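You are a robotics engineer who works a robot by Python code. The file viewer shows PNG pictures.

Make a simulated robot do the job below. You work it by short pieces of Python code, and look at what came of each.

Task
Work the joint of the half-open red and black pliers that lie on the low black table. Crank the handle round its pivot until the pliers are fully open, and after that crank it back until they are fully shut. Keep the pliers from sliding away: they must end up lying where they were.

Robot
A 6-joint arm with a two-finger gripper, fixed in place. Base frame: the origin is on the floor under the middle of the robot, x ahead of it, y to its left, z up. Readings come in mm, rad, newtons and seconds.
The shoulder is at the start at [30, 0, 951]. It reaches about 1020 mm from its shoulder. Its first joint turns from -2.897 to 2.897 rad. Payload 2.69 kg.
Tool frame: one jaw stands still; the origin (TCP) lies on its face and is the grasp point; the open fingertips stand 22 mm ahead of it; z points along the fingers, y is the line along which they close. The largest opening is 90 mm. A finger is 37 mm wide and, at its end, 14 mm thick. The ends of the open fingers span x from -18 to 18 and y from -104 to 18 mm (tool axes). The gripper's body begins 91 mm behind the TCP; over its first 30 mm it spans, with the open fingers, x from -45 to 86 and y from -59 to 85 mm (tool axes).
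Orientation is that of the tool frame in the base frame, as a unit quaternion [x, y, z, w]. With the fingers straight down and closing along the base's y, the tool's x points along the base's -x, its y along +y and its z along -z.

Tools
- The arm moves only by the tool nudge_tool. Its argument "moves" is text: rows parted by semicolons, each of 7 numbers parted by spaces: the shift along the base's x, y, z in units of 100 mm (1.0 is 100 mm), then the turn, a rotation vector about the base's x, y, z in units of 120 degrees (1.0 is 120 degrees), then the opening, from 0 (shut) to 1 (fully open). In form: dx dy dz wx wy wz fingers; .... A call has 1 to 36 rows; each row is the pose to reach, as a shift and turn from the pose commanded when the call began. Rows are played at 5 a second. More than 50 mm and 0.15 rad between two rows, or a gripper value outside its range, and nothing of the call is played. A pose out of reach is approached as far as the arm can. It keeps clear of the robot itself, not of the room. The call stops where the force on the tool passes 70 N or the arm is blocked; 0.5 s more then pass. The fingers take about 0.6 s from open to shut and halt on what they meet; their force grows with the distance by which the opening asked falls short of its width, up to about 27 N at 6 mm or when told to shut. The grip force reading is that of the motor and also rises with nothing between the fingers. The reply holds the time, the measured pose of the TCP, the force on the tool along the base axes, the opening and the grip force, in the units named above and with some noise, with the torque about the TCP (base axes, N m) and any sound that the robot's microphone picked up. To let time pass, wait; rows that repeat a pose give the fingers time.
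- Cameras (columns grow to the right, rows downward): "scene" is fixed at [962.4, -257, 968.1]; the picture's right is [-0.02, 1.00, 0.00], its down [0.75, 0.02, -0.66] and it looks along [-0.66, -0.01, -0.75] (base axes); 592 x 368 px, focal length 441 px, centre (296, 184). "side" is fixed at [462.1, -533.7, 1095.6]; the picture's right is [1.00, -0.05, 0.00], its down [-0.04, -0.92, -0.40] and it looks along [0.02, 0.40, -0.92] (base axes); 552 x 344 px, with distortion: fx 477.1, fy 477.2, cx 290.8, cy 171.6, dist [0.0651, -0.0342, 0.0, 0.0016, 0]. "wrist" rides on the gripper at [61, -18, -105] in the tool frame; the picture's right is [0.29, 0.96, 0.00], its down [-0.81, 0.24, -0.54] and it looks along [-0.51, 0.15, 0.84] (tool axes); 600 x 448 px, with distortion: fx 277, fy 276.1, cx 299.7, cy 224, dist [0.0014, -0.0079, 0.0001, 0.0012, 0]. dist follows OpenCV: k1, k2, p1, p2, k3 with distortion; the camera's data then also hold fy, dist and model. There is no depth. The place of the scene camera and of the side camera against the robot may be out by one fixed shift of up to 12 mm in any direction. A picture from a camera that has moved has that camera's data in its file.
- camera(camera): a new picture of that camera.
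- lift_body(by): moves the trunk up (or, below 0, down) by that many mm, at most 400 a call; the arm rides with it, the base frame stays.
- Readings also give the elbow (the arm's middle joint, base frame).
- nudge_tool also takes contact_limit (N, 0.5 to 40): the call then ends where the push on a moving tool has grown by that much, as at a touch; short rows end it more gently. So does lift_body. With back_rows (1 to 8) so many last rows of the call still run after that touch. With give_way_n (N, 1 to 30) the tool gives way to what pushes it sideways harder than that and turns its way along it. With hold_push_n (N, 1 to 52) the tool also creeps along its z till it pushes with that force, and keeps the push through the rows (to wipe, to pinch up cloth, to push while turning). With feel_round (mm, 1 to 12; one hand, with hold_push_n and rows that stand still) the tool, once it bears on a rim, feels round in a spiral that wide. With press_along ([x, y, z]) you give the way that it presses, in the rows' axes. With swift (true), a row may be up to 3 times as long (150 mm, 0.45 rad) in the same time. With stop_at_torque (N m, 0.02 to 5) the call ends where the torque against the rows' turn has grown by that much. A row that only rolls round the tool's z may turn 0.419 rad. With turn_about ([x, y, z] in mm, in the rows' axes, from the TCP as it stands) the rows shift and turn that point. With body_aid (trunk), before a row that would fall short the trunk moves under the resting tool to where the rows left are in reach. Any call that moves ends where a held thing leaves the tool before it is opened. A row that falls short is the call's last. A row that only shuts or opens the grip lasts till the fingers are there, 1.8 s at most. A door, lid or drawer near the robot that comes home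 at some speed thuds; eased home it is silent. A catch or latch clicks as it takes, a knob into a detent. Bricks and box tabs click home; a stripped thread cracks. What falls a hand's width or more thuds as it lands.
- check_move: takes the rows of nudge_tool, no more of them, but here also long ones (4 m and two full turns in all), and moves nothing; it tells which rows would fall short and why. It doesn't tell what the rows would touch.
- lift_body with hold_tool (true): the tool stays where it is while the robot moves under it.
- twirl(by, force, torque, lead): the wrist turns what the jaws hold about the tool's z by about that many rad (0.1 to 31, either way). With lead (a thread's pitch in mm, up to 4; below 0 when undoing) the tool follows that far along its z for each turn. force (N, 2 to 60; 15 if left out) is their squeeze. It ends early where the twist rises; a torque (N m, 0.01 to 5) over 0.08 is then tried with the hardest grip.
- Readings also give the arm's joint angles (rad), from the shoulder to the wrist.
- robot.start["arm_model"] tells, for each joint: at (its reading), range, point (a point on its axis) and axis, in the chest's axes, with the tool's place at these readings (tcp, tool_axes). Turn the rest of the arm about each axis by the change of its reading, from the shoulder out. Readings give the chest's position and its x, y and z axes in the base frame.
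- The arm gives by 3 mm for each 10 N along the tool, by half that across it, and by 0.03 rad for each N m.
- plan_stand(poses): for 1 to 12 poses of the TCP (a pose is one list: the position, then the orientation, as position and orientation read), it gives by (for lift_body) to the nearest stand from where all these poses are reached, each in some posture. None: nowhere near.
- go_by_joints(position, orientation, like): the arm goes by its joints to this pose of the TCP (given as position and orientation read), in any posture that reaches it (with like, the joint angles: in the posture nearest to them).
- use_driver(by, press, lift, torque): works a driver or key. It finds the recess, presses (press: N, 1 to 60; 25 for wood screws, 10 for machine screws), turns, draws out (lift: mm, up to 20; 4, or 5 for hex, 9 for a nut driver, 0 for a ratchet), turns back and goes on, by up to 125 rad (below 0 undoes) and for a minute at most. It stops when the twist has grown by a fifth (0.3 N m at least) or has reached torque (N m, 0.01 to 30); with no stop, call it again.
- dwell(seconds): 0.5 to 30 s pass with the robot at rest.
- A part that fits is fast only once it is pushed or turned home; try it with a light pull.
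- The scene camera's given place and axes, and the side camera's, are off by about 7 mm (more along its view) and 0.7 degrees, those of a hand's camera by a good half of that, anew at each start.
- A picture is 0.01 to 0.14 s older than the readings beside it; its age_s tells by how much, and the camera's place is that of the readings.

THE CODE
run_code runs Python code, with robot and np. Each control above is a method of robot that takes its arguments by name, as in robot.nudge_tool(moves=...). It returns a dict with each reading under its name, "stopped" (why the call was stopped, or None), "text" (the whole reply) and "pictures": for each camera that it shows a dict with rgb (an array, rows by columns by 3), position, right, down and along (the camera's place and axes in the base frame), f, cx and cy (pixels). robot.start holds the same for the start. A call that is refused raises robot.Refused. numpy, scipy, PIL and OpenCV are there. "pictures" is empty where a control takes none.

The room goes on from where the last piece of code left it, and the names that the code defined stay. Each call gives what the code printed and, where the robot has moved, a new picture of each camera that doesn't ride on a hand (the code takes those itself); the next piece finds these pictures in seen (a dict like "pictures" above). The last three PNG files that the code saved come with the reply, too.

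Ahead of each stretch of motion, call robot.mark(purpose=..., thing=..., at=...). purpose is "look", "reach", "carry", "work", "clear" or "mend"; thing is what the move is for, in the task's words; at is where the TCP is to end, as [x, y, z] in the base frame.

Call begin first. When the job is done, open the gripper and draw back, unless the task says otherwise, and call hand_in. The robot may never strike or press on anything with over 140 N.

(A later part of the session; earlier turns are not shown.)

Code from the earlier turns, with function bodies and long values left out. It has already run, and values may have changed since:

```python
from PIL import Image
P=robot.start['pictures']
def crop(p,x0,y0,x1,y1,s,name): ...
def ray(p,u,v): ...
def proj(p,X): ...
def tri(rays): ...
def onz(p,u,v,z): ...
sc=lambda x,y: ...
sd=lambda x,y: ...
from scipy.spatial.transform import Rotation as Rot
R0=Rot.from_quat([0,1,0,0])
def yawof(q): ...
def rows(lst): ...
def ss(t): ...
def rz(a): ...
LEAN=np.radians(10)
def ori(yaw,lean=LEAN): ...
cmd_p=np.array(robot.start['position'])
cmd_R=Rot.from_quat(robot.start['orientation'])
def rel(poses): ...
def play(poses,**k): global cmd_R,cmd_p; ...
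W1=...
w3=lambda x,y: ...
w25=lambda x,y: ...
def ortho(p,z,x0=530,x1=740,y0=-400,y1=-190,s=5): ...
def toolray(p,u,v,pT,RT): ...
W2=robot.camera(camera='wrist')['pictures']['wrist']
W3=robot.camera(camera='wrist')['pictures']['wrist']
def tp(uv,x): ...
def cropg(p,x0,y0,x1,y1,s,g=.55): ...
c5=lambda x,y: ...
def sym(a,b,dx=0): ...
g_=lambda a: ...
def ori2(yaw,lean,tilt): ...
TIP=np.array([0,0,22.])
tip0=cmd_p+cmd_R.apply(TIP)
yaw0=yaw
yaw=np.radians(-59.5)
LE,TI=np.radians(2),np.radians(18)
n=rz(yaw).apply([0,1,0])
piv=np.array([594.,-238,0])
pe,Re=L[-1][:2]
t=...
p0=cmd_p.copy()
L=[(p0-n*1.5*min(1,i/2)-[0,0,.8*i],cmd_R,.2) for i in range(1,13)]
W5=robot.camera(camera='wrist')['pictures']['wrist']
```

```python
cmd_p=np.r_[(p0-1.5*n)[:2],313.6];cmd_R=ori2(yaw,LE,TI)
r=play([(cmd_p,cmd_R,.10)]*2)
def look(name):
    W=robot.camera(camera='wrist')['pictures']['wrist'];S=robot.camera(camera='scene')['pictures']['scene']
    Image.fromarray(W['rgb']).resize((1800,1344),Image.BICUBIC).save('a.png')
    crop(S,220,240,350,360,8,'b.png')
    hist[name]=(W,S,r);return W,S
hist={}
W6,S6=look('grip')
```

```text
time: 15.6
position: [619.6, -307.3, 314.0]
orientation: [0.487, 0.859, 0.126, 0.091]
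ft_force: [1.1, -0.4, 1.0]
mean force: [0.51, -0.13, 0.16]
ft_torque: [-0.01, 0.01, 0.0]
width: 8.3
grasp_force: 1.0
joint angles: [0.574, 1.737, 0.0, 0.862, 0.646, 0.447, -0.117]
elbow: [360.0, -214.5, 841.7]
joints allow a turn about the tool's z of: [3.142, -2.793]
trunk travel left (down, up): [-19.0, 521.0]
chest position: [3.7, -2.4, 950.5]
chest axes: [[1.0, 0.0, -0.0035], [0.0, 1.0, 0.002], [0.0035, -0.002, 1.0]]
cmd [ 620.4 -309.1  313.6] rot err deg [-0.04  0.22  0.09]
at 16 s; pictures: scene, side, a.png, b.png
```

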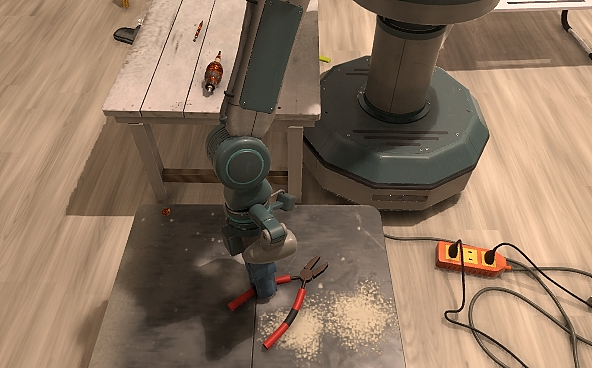

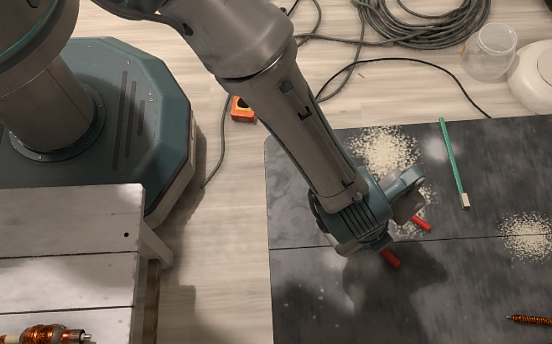

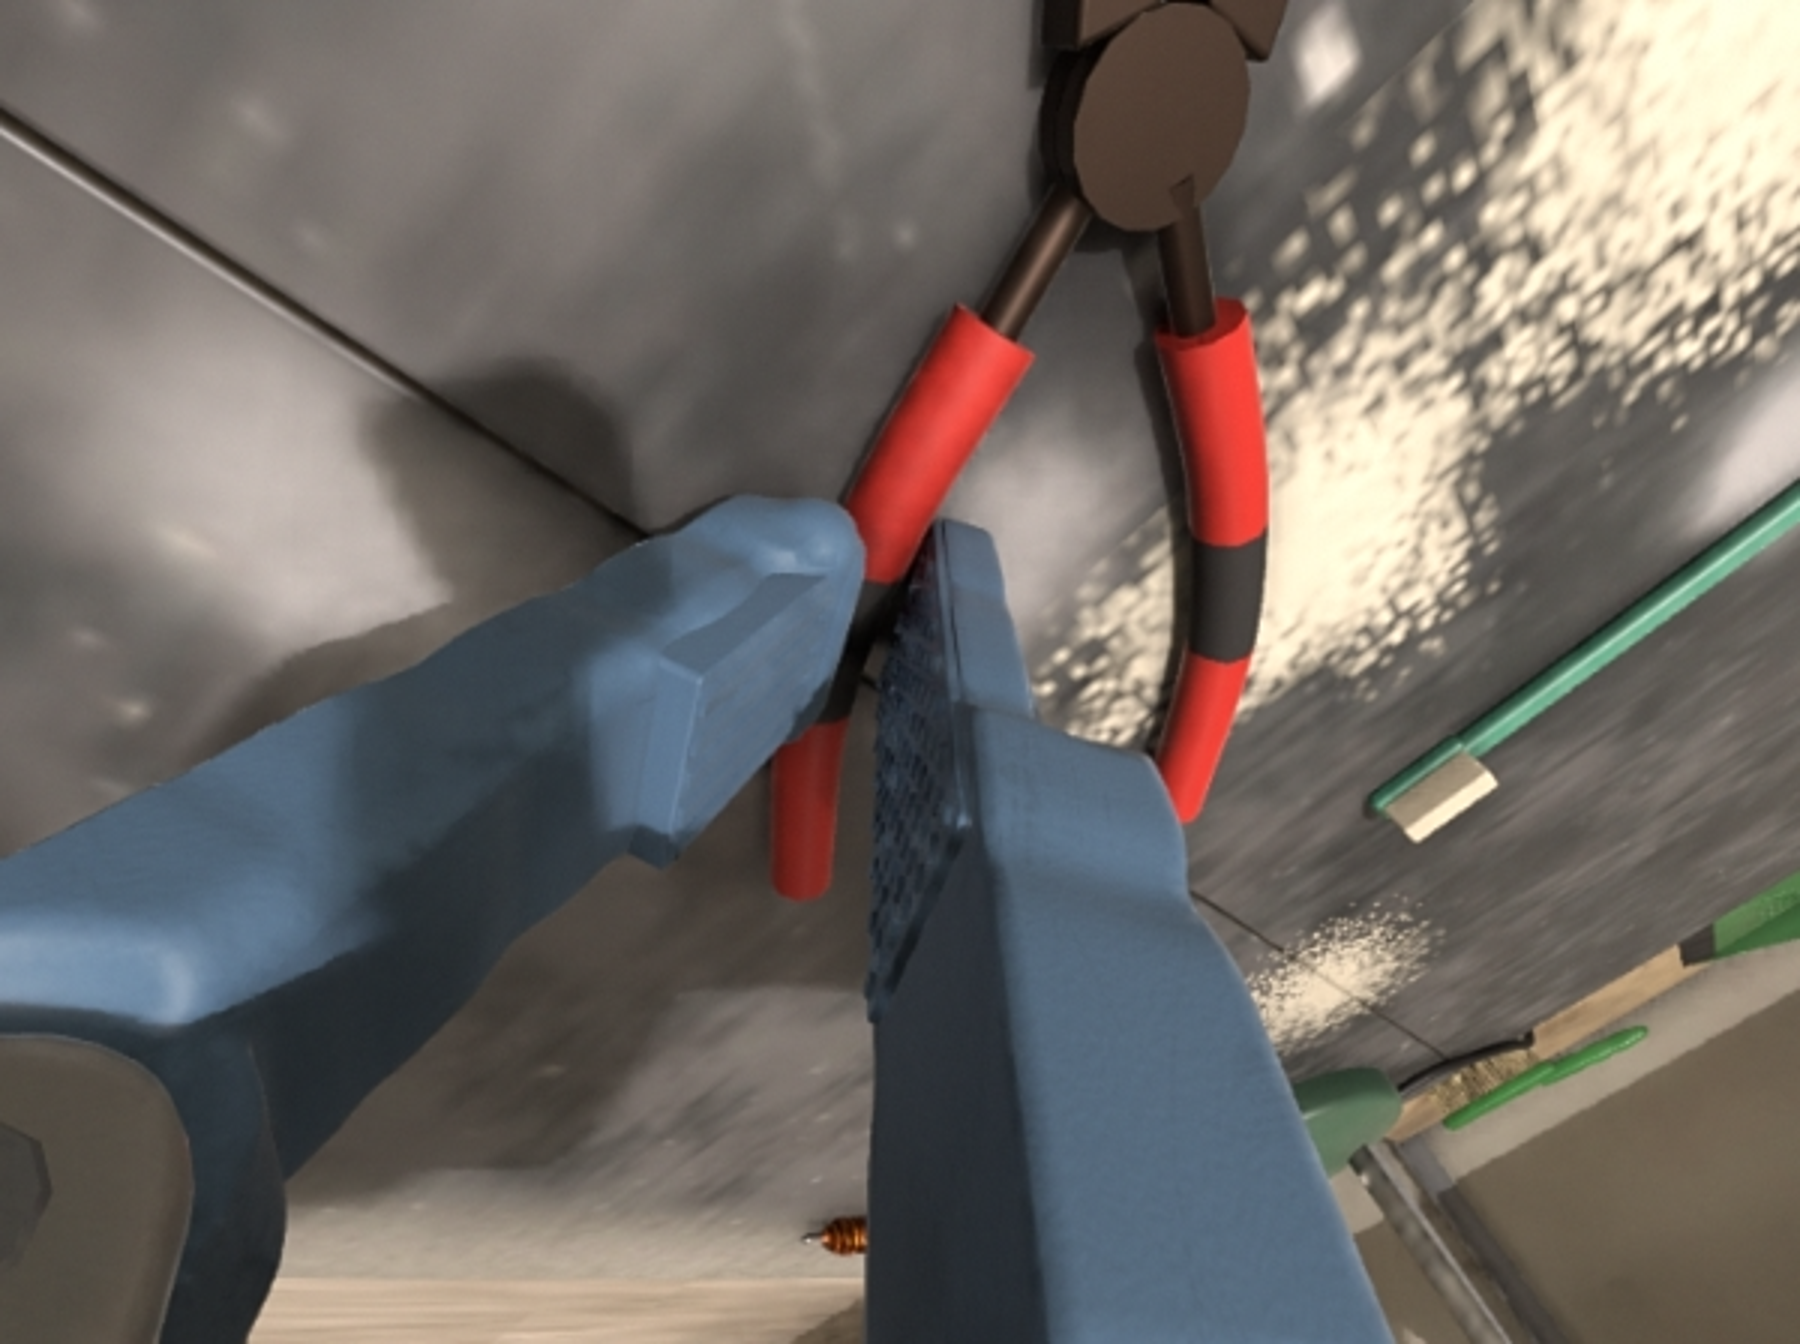

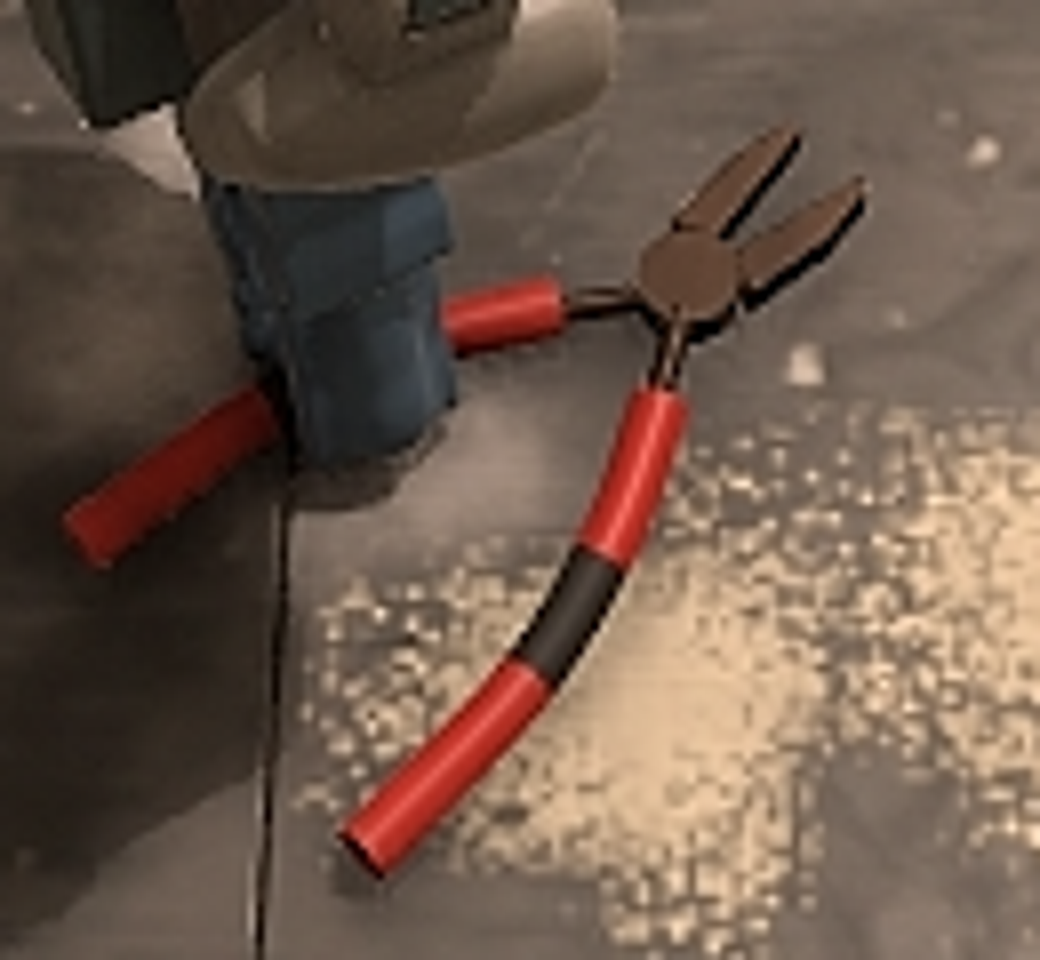

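```python
for zt in (296,298,300):
    a=onz(W6,*c5(557,168),zt);b=onz(W6,*c5(470,425),zt+1);pv=onz(W6,*w3(1162,116),zt+13)
    A1=onz(W6,*w3(868,566),zt+6);A2=onz(W6,*w3(810,714),zt+6);A3=onz(W6,*w3(802,886),zt+6)
    print(zt,a.round(1),b.round(1),pv.round(1),'rel',(pv-(a+b)/2).round(1),'r',[np.linalg.norm((q-pv)[:2]).round(1) for q in (A1,A2,A3)])
print('tip cmd',cmd_p+cmd_R.apply([0,1,22]))
def meas(S,pv,A3,B3):
    pv=onz(S,*sc(*pv),311.6);A3=onz(S,*sc(*A3),306.7);B3=onz(S,*sc(*B3),306.8)
    aa=[np.degrees(np.arctan2(*(q-pv)[1::-1])) for q in (A3,B3)]
    print('pivot',pv.round(1),'A %.1f B %.1f spread %.1f mid %.1f'%(*aa,aa[1]-aa[0],np.mean(aa)),'ends apart %.1f'%np.linalg.norm(A3-B3))
meas(S6,(692,277),(100,587),(358,852))
meas(S6,(688,274),(84,545),(360,853))
Image.fromarray(np.hstack([g_(ortho(P['scene'],312,540,610,-265,-195,12)),g_(ortho(P['side'],312,540,610,-265,-195,12))])).save('a.png')
```

```text
296 [ 620.  -292.3  296. ] [ 635.8 -318.7  297. ] [ 592.6 -240.2  309. ] rel [-35.3  65.3  12.5] r [np.float64(66.7), np.float64(96.7), np.float64(141.9)]
298 [ 618.7 -292.   298. ] [ 634.2 -317.9  299. ] [ 591.6 -240.9  311. ] rel [-34.8  64.   12.5] r [np.float64(65.5), np.float64(94.8), np.float64(139.2)]
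300 [ 617.3 -291.8  300. ] [ 632.5 -317.2  301. ] [ 590.7 -241.7  313. ] rel [-34.3  62.8  12.5] r [np.float64(64.2), np.float64(93.0), np.float64(136.5)]
tip cmd [ 627.43781264 -305.7735131   292.99833127]
pivot [ 589.2 -248.2  311.6] A -59.4 B -27.2 spread 32.2 mid -43.3 ends apart 75.4
pivot [ 588.5 -249.   311.6] A -63.1 B -26.6 spread 36.6 mid -44.8 ends apart 85.0
at 16 s; pictures: a.png
```

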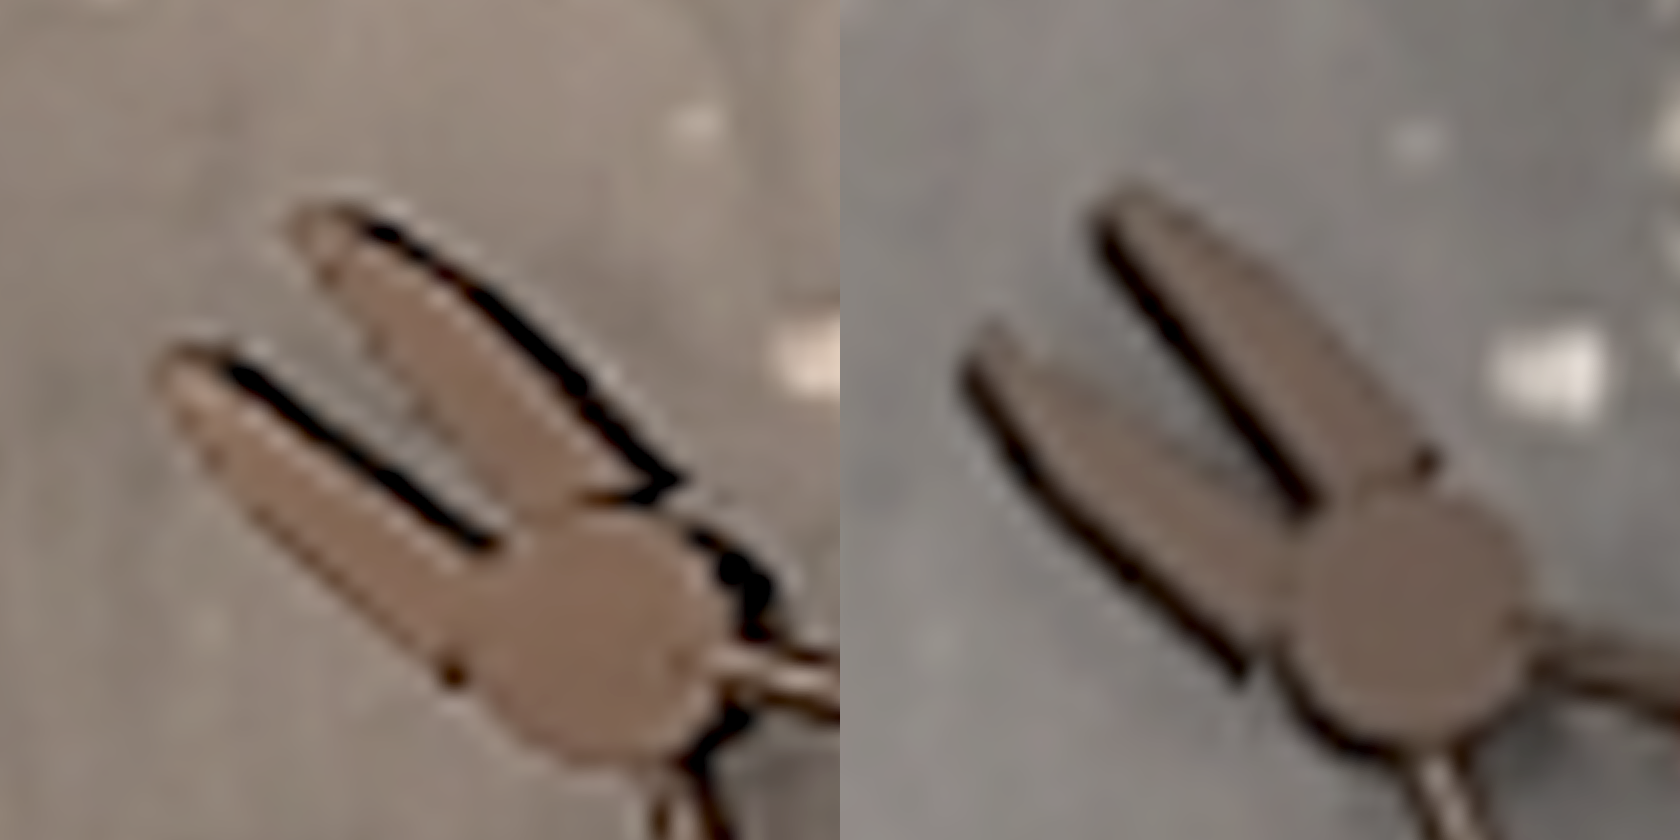

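```python
piv=np.array([593.1,-243.0,0]);G_p=cmd_p.copy();G_R=cmd_R;ang=0.
def arcpose(a,dz=0): return piv+rz(np.radians(a)).apply(G_p-piv)+[0,0,dz],rz(np.radians(a))*G_R
GF=.062
def crank(a1,N,dz=0):
    global ang,r
    L=[(*arcpose(ang+(a1-ang)*ss(i/N),dz),GF) for i in range(1,N+1)]
    robot.mark(purpose='work',thing='handle of the red and black pliers',at=[float(v) for v in L[-1][0].round(1)])
    r=play(L,contact_limit=12)
    if not r['stopped']: ang=a1
crank(-19,12)
W7,S7=look('open1')
```

```text
time: 18.5
position: [596.5, -315.5, 315.3]
orientation: [0.622, 0.767, 0.111, 0.112]
ft_force: [0.0, 0.1, -0.1]
ft_torque: [0.0, 0.02, -0.02]
width: 5.4
grasp_force: 0.1
joint angles: [0.578, 1.67, 0.0, 1.058, 0.901, 0.251, -0.075]
elbow: [367.0, -217.3, 870.4]
joints allow a turn about the tool's z of: [2.967, -2.967]
trunk travel left (down, up): [-19.0, 521.0]
chest position: [3.6, -2.3, 950.5]
chest axes: [[1.0, 0.0, -0.0034], [0.0, 1.0, 0.0019], [0.0034, -0.0019, 1.0]]
cmd [ 597.4 -314.4  313.6] rot err deg [ 0.08 -0.03  0.11]
at 19 s; pictures: scene, side, a.png, b.png
```

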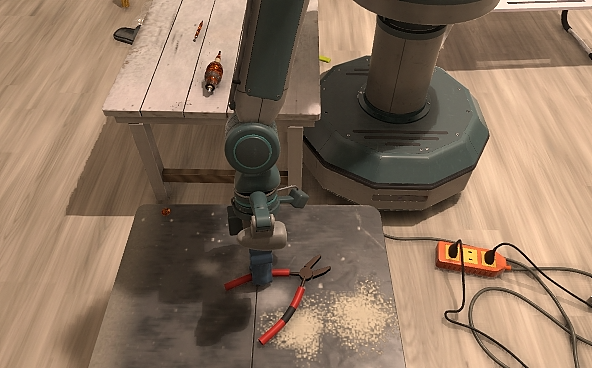

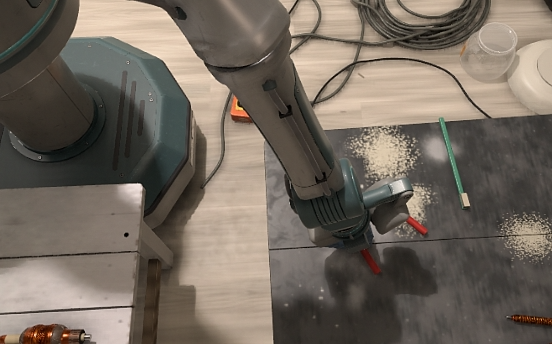

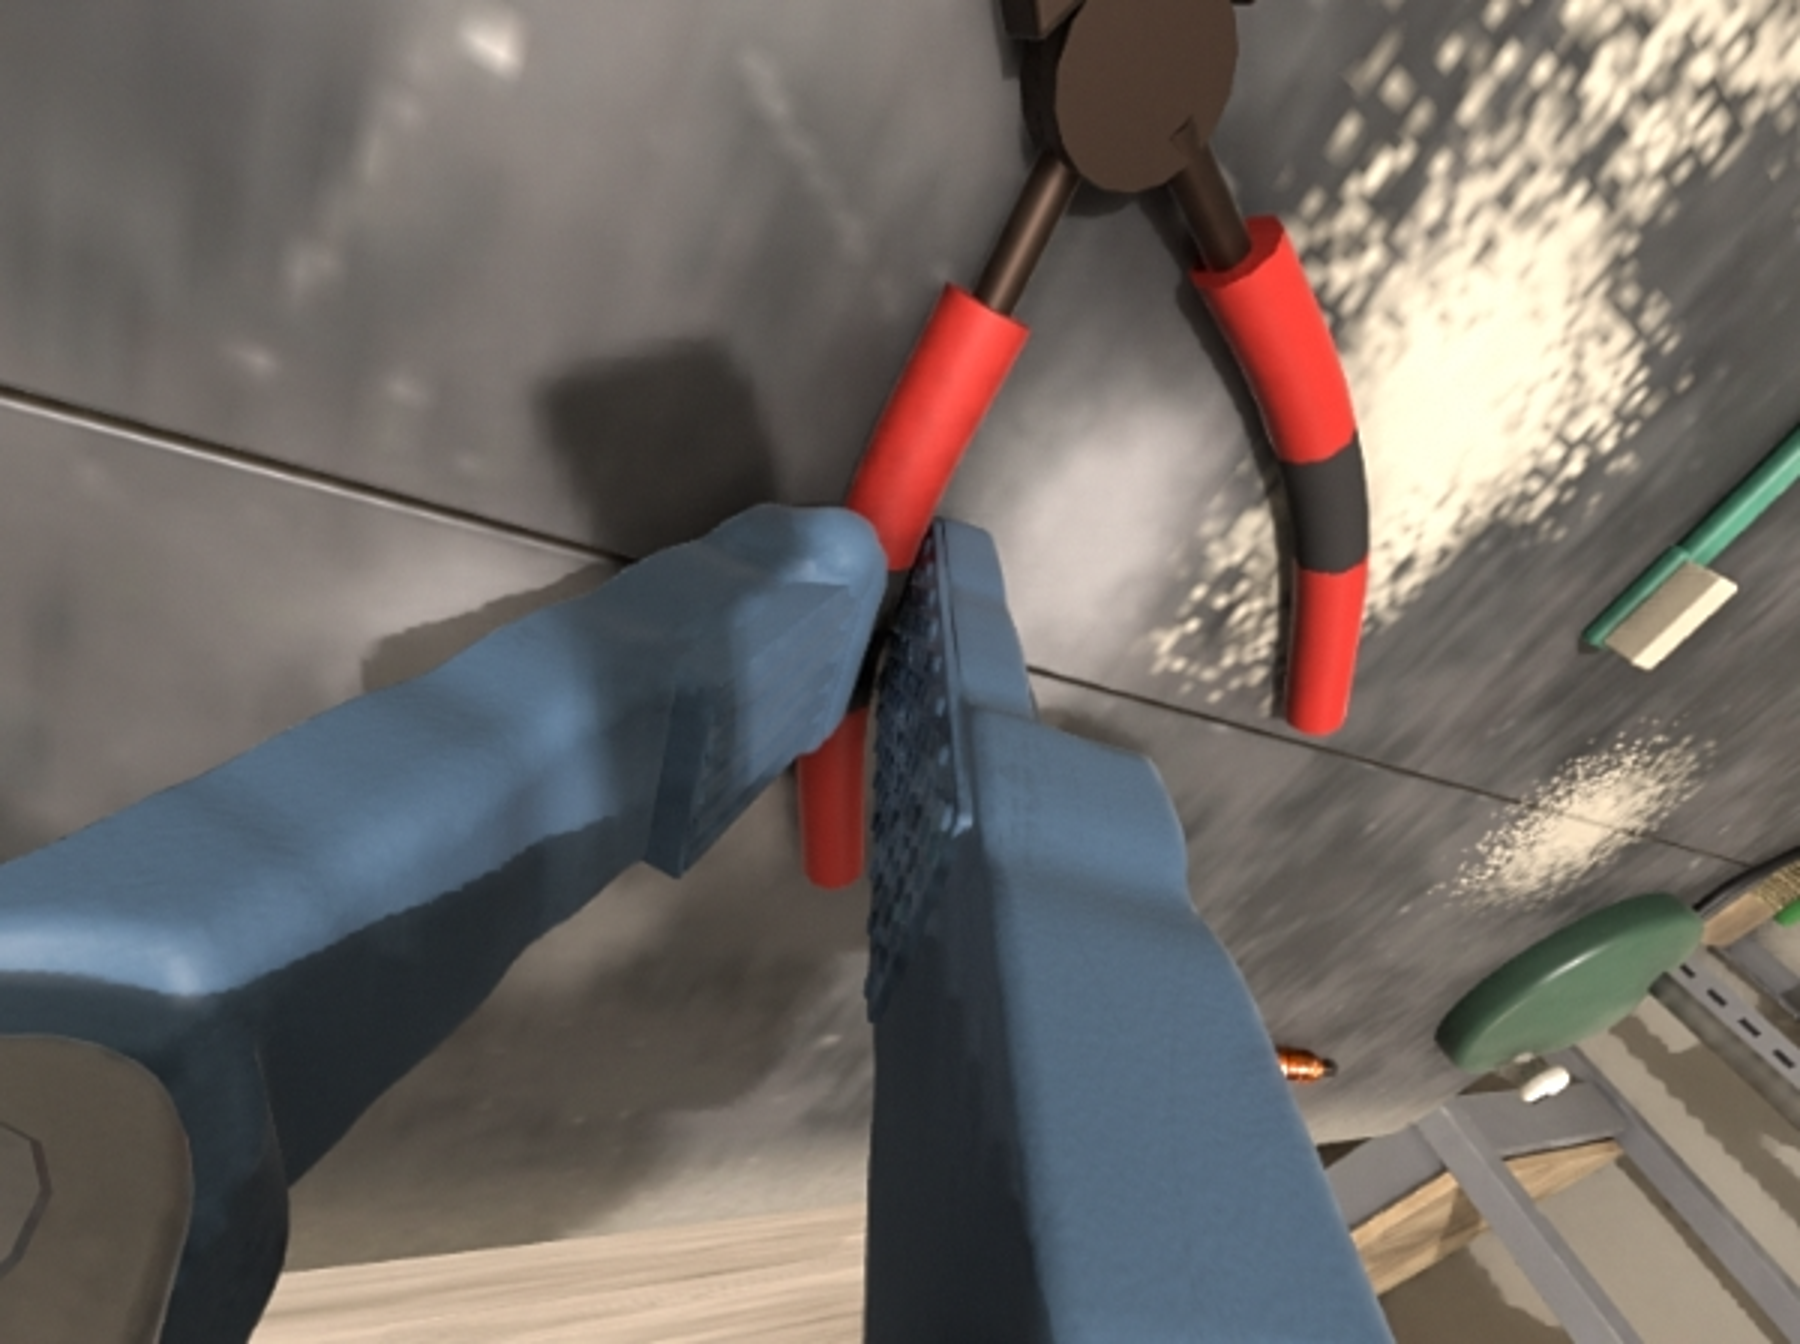

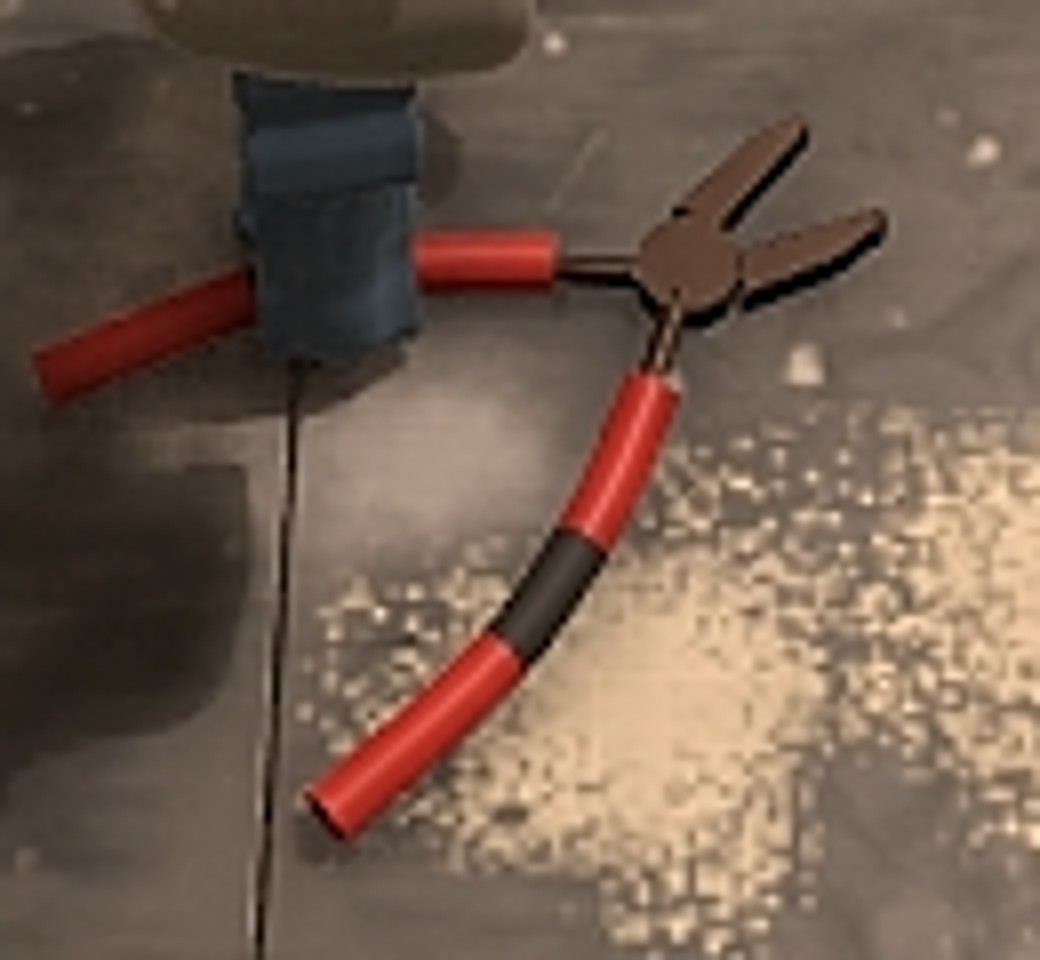

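```python
meas(S7,(688,261),(44,379),(327,816))
def measw(W,pv,A3,B3,A0,B0):
    pv=onz(W,*w3(*pv),313);Q=[onz(W,*w3(*q),z) for q,z in((A3,306),(B3,306),(A0,306),(B0,308))]
    aa=[np.degrees(np.arctan2(*(q-pv)[1::-1])) for q in Q]
    print('wrist pivot',pv.round(1),np.round(aa,1),'spread %.1f %.1f'%(aa[1]-aa[0],aa[3]-aa[2]))
measw(W6,(1162,116),(802,886),(1178,812),(997,330),(1204,324))
measw(W7,(1147,72),(833,875),(1316,724),(989,307),(1240,252))
```

```text
pivot [ 585.4 -249.1  311.6] A -78.2 B -29.8 spread 48.4 mid -54.0 ends apart 111.4
wrist pivot [ 590.7 -241.7  313. ] [-61.7 -25.3 -73.1 -10.2] spread 36.4 62.9
wrist pivot [ 585.7 -239.1  313. ] [-76.6 -29.3 -88.4 -14.1] spread 47.3 74.3
at 19 s; pictures: none, as the robot has not moved
```

```python
crank(-25,5,dz=-.4)
W8,S8=look('open2')
```

```text
time: 19.8
position: [591.3, -314.9, 314.6]
orientation: [0.661, 0.734, 0.106, 0.118]
ft_force: [1.5, -0.3, 2.7]
ft_torque: [-0.03, -0.02, 0.07]
width: 4.4
grasp_force: 0.4
joint angles: [0.574, 1.658, 0.0, 1.101, 1.004, 0.202, -0.079]
elbow: [367.0, -217.5, 872.6]
joints allow a turn about the tool's z of: [3.142, -2.967]
trunk travel left (down, up): [-19.0, 521.0]
chest position: [3.5, -2.2, 950.5]
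chest axes: [[1.0, 0.0, -0.0033], [0.0, 1.0, 0.0018], [0.0033, -0.0018, 1.0]]
cmd [ 589.9 -314.4  313.2] rot err deg [ 0.12 -0.14  0.19]
at 20 s; pictures: scene, side, a.png, b.png
```

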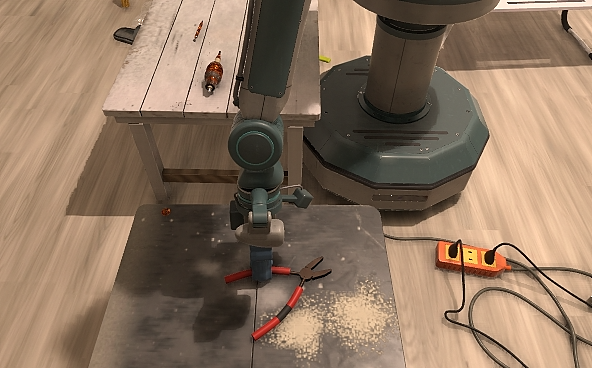

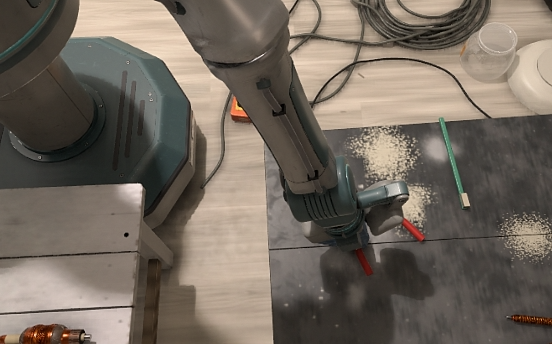

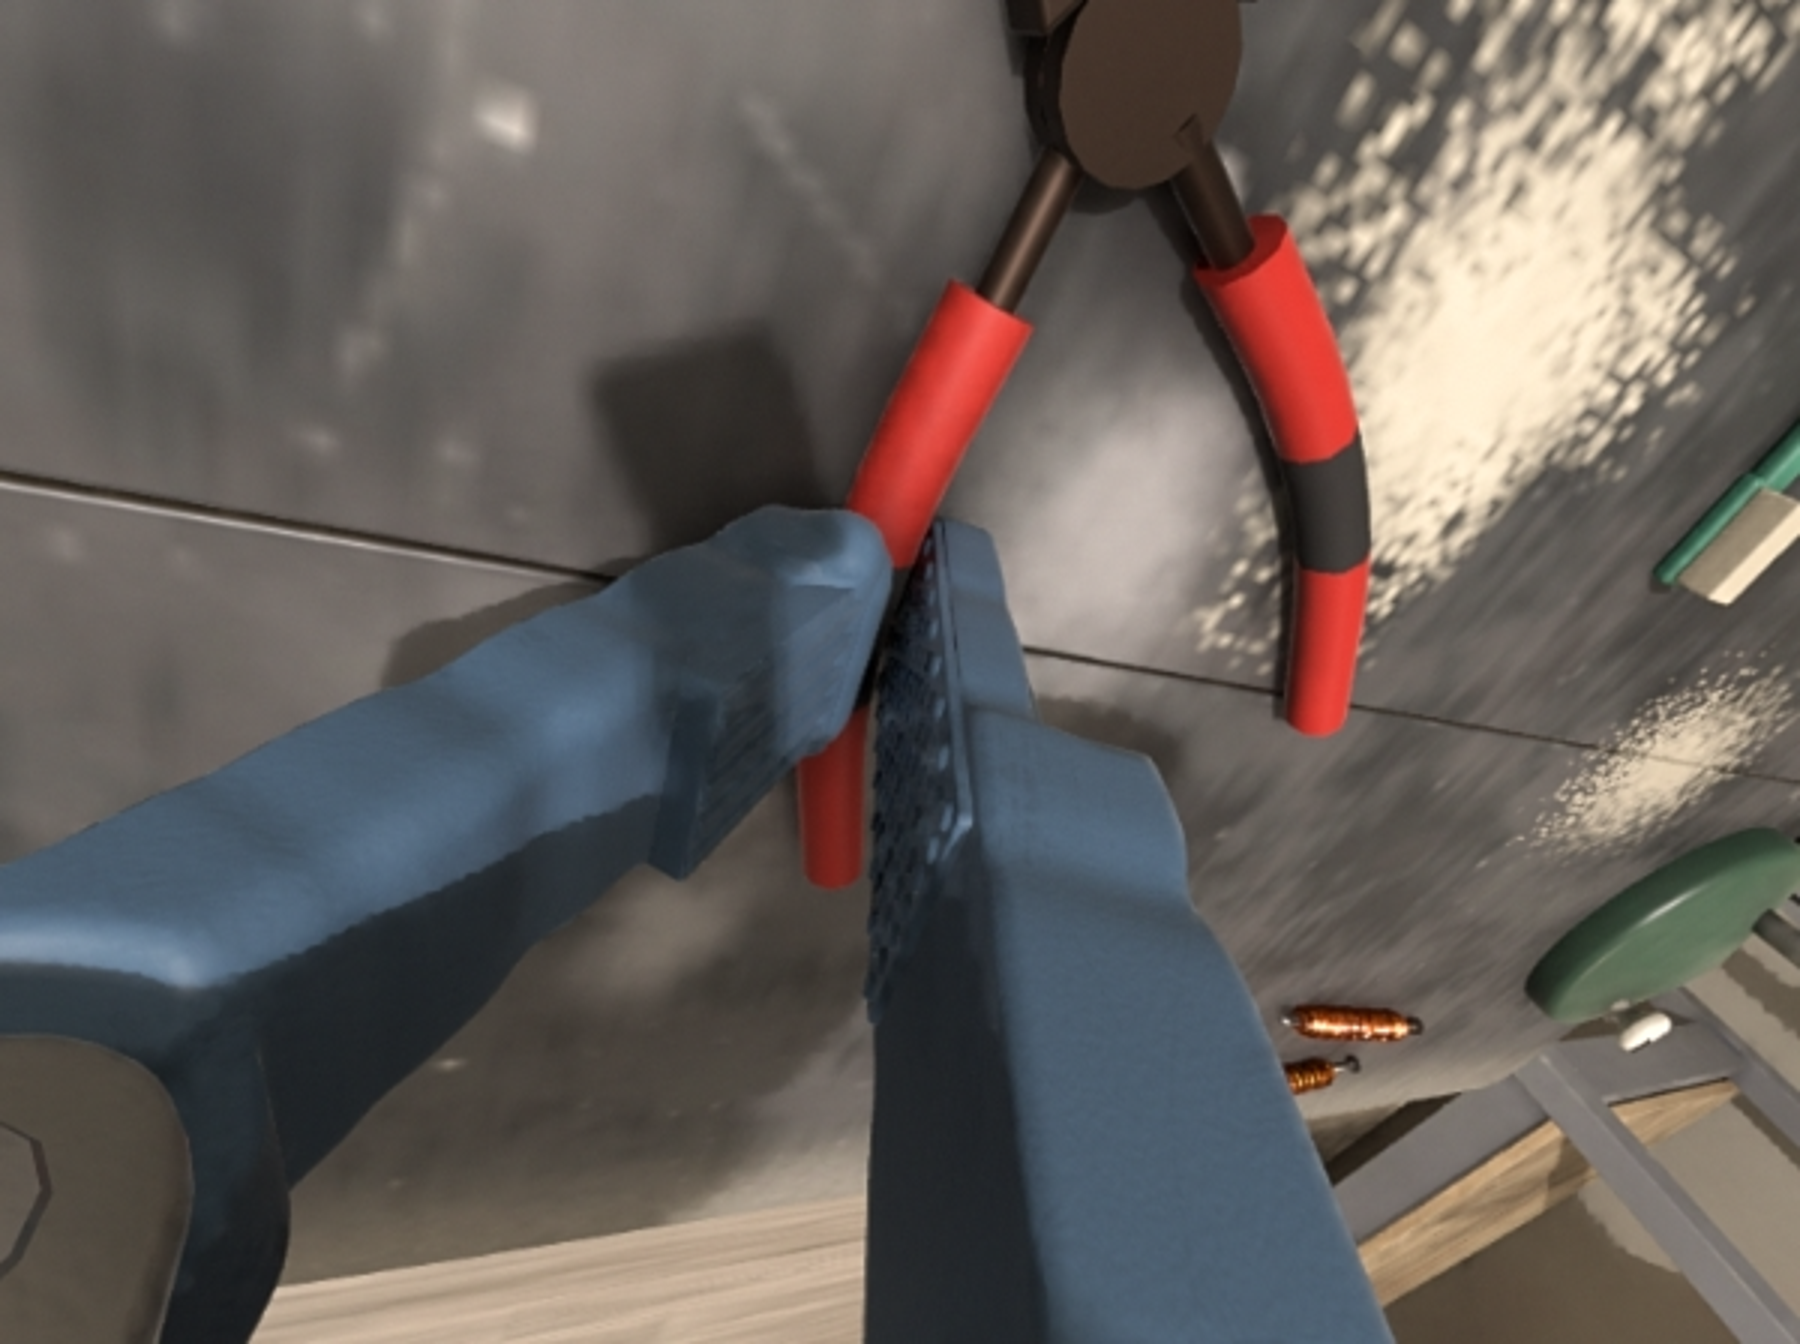

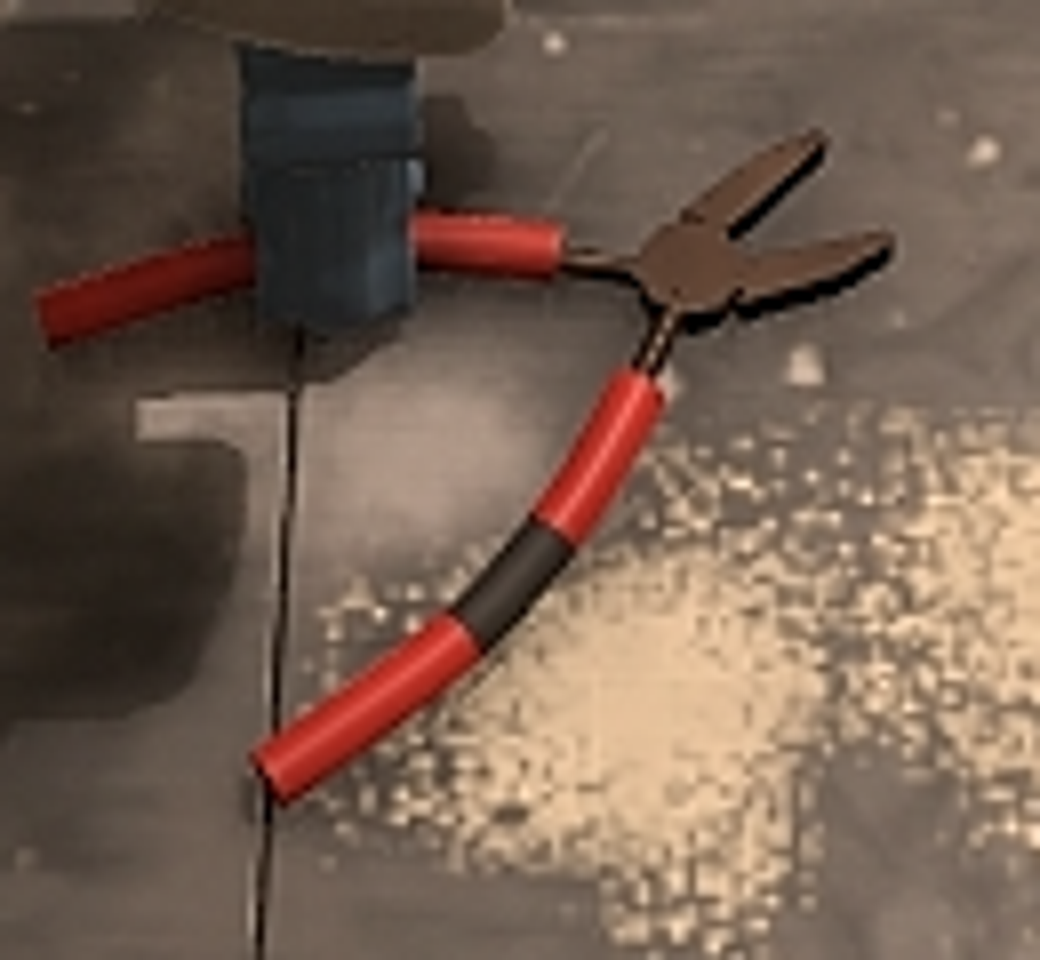

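```python
meas(S8,(688,265),(46,322),(271,782))
GF=.145
crank(12.5,18,dz=.2)
W9,S9=look('shut1')
```

```text
pivot [ 586.4 -249.1  311.6] A -84.2 B -35.5 spread 48.8 mid -59.8 ends apart 111.7
time: 24.0
position: [633.9, -299.0, 314.9]
orientation: [0.392, 0.907, 0.133, 0.077]
ft_force: [0.3, -0.1, 0.3]
ft_torque: [0.01, -0.01, -0.01]
width: 13.2
grasp_force: 0.5
joint angles: [0.562, 1.796, 0.0, 0.707, 0.539, 0.586, -0.192]
elbow: [356.4, -205.0, 822.7]
joints allow a turn about the tool's z of: [3.142, -2.793]
trunk travel left (down, up): [-19.0, 521.0]
chest position: [3.7, -2.4, 950.5]
chest axes: [[1.0, 0.0, -0.0035], [0.0, 1.0, 0.0019], [0.0035, -0.0019, 1.0]]
cmd [ 634.1 -301.6  313.8] rot err deg [-0.32  0.3  -0.08]
at 24 s; pictures: scene, side, a.png, b.png
```

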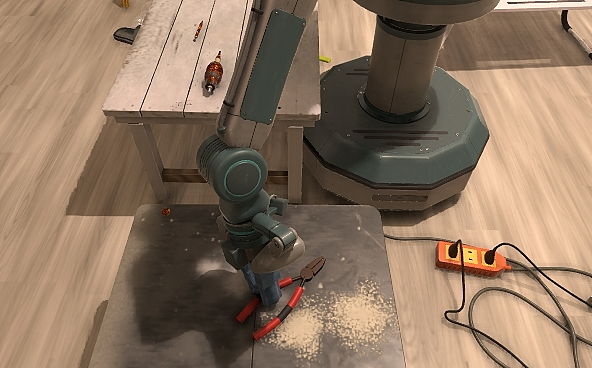

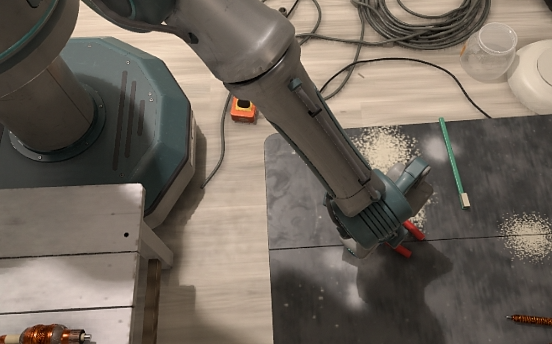

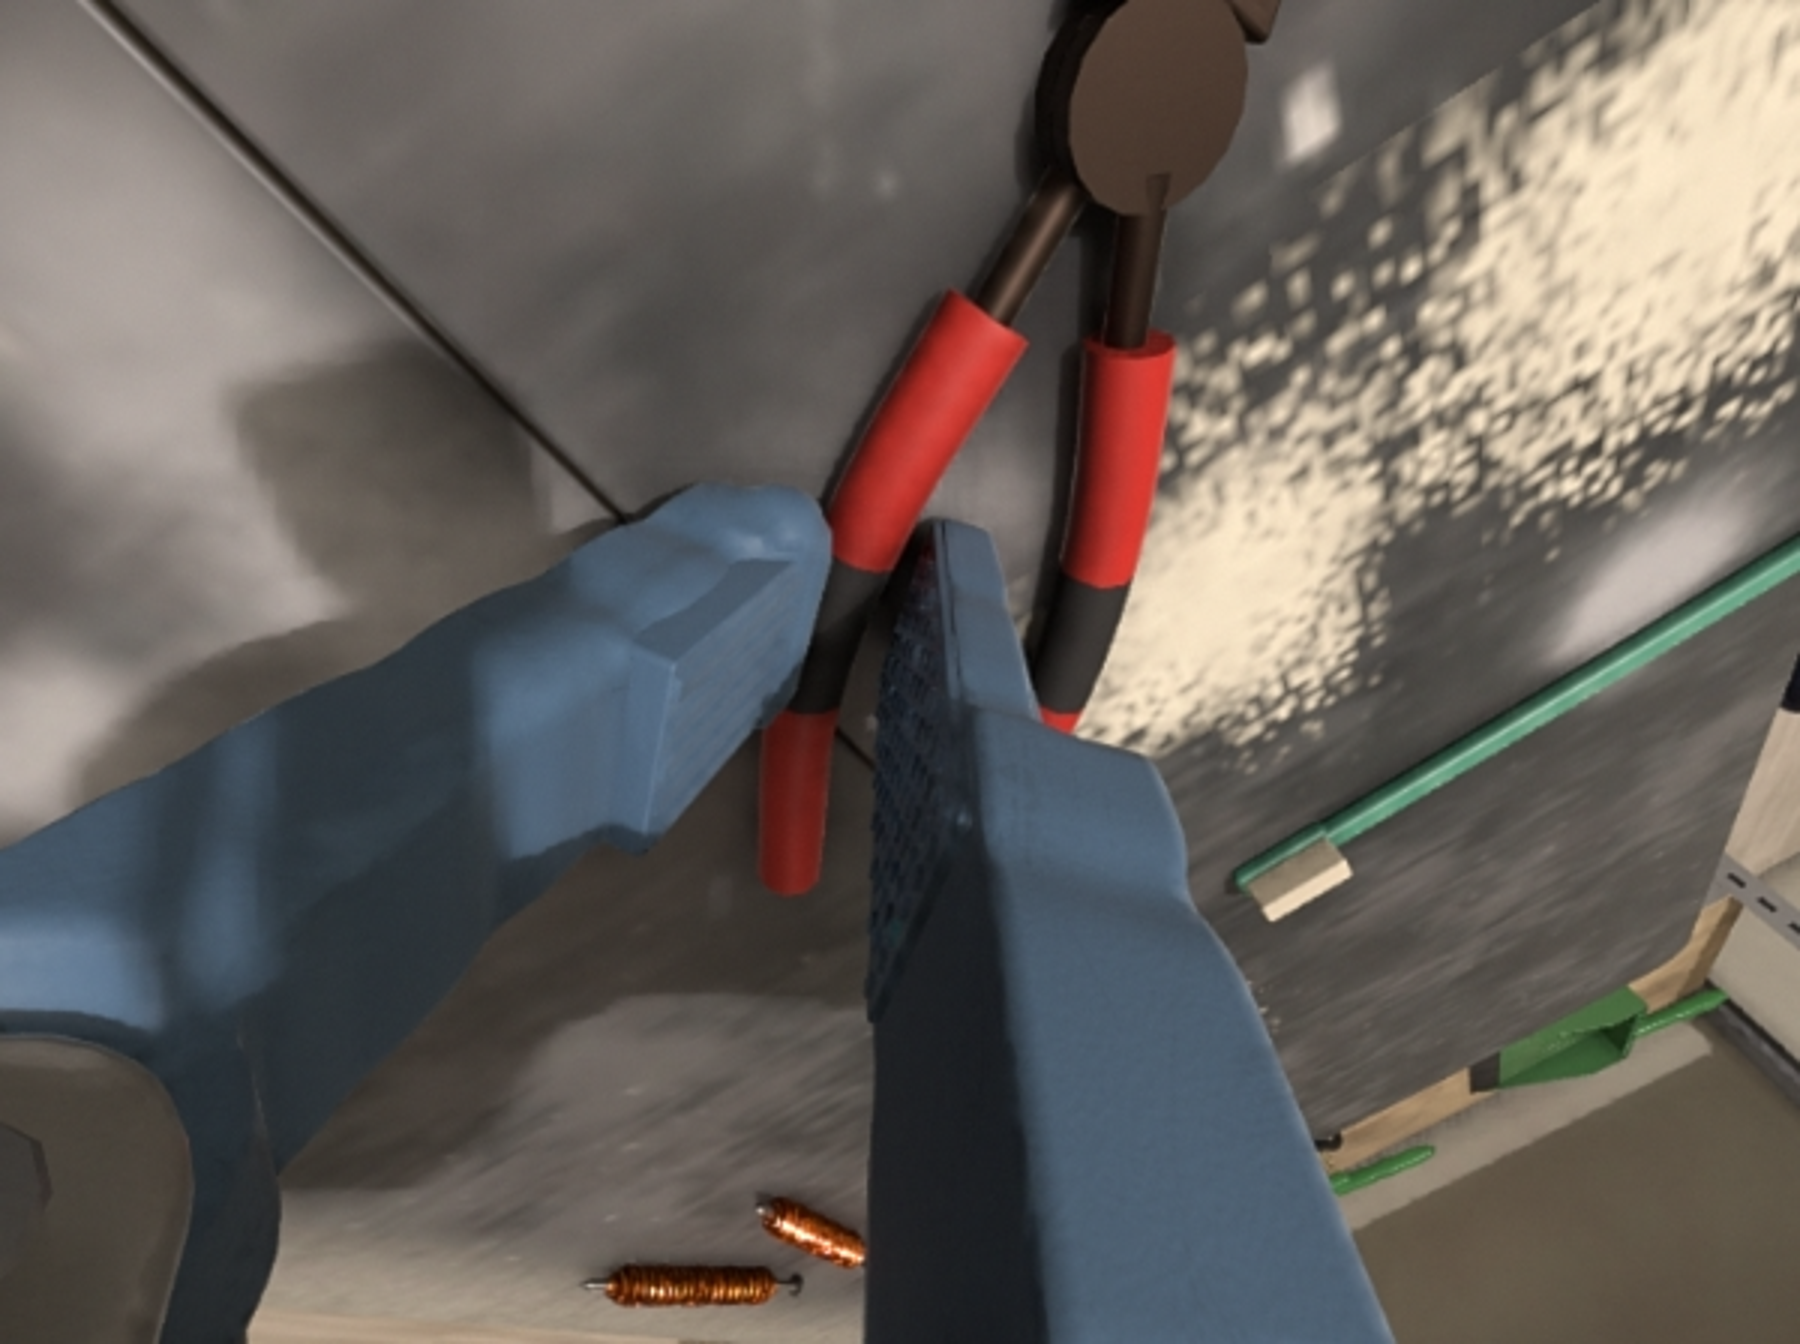

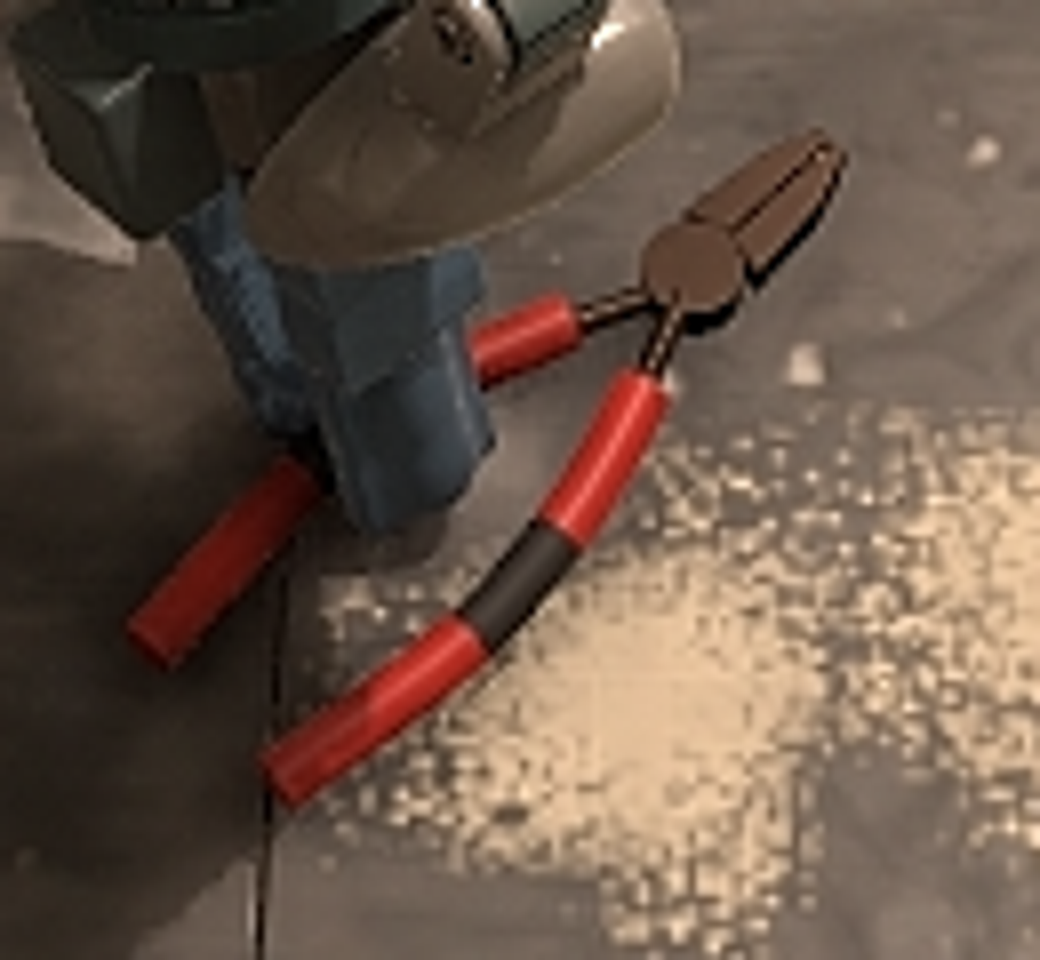

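```python
meas(S9,(692,268),(149,647),(279,787))
print(robot.check_move(moves=rel([(*arcpose(17.5,.2),GF)]))['text'])
crank(17.5,5,dz=.2)
W10,S10=look('shut2')
```

```text
pivot [ 587.1 -248.2  311.6] A -51.8 B -35.1 spread 16.6 mid -43.4 ends apart 39.1
every row is in reach
time: 25.3
position: [636.7, -299.1, 315.8]
orientation: [0.351, 0.924, 0.137, 0.071]
ft_force: [-0.8, -0.5, 1.3]
ft_torque: [-0.04, 0.01, 0.0]
width: 12.8
grasp_force: 0.2
joint angles: [0.56, 1.827, 0.0, 0.627, 0.501, 0.658, -0.23]
elbow: [354.0, -204.5, 809.4]
joints allow a turn about the tool's z of: [3.142, -2.793]
trunk travel left (down, up): [-19.0, 521.0]
chest position: [3.7, -2.3, 950.5]
chest axes: [[1.0, 0.0, -0.0034], [0.0, 1.0, 0.0019], [0.0034, -0.0019, 1.0]]
cmd [ 639.  -297.8  313.8] rot err deg [-0.27  0.24  0.08]
at 25 s; pictures: scene, side, a.png, b.png
```

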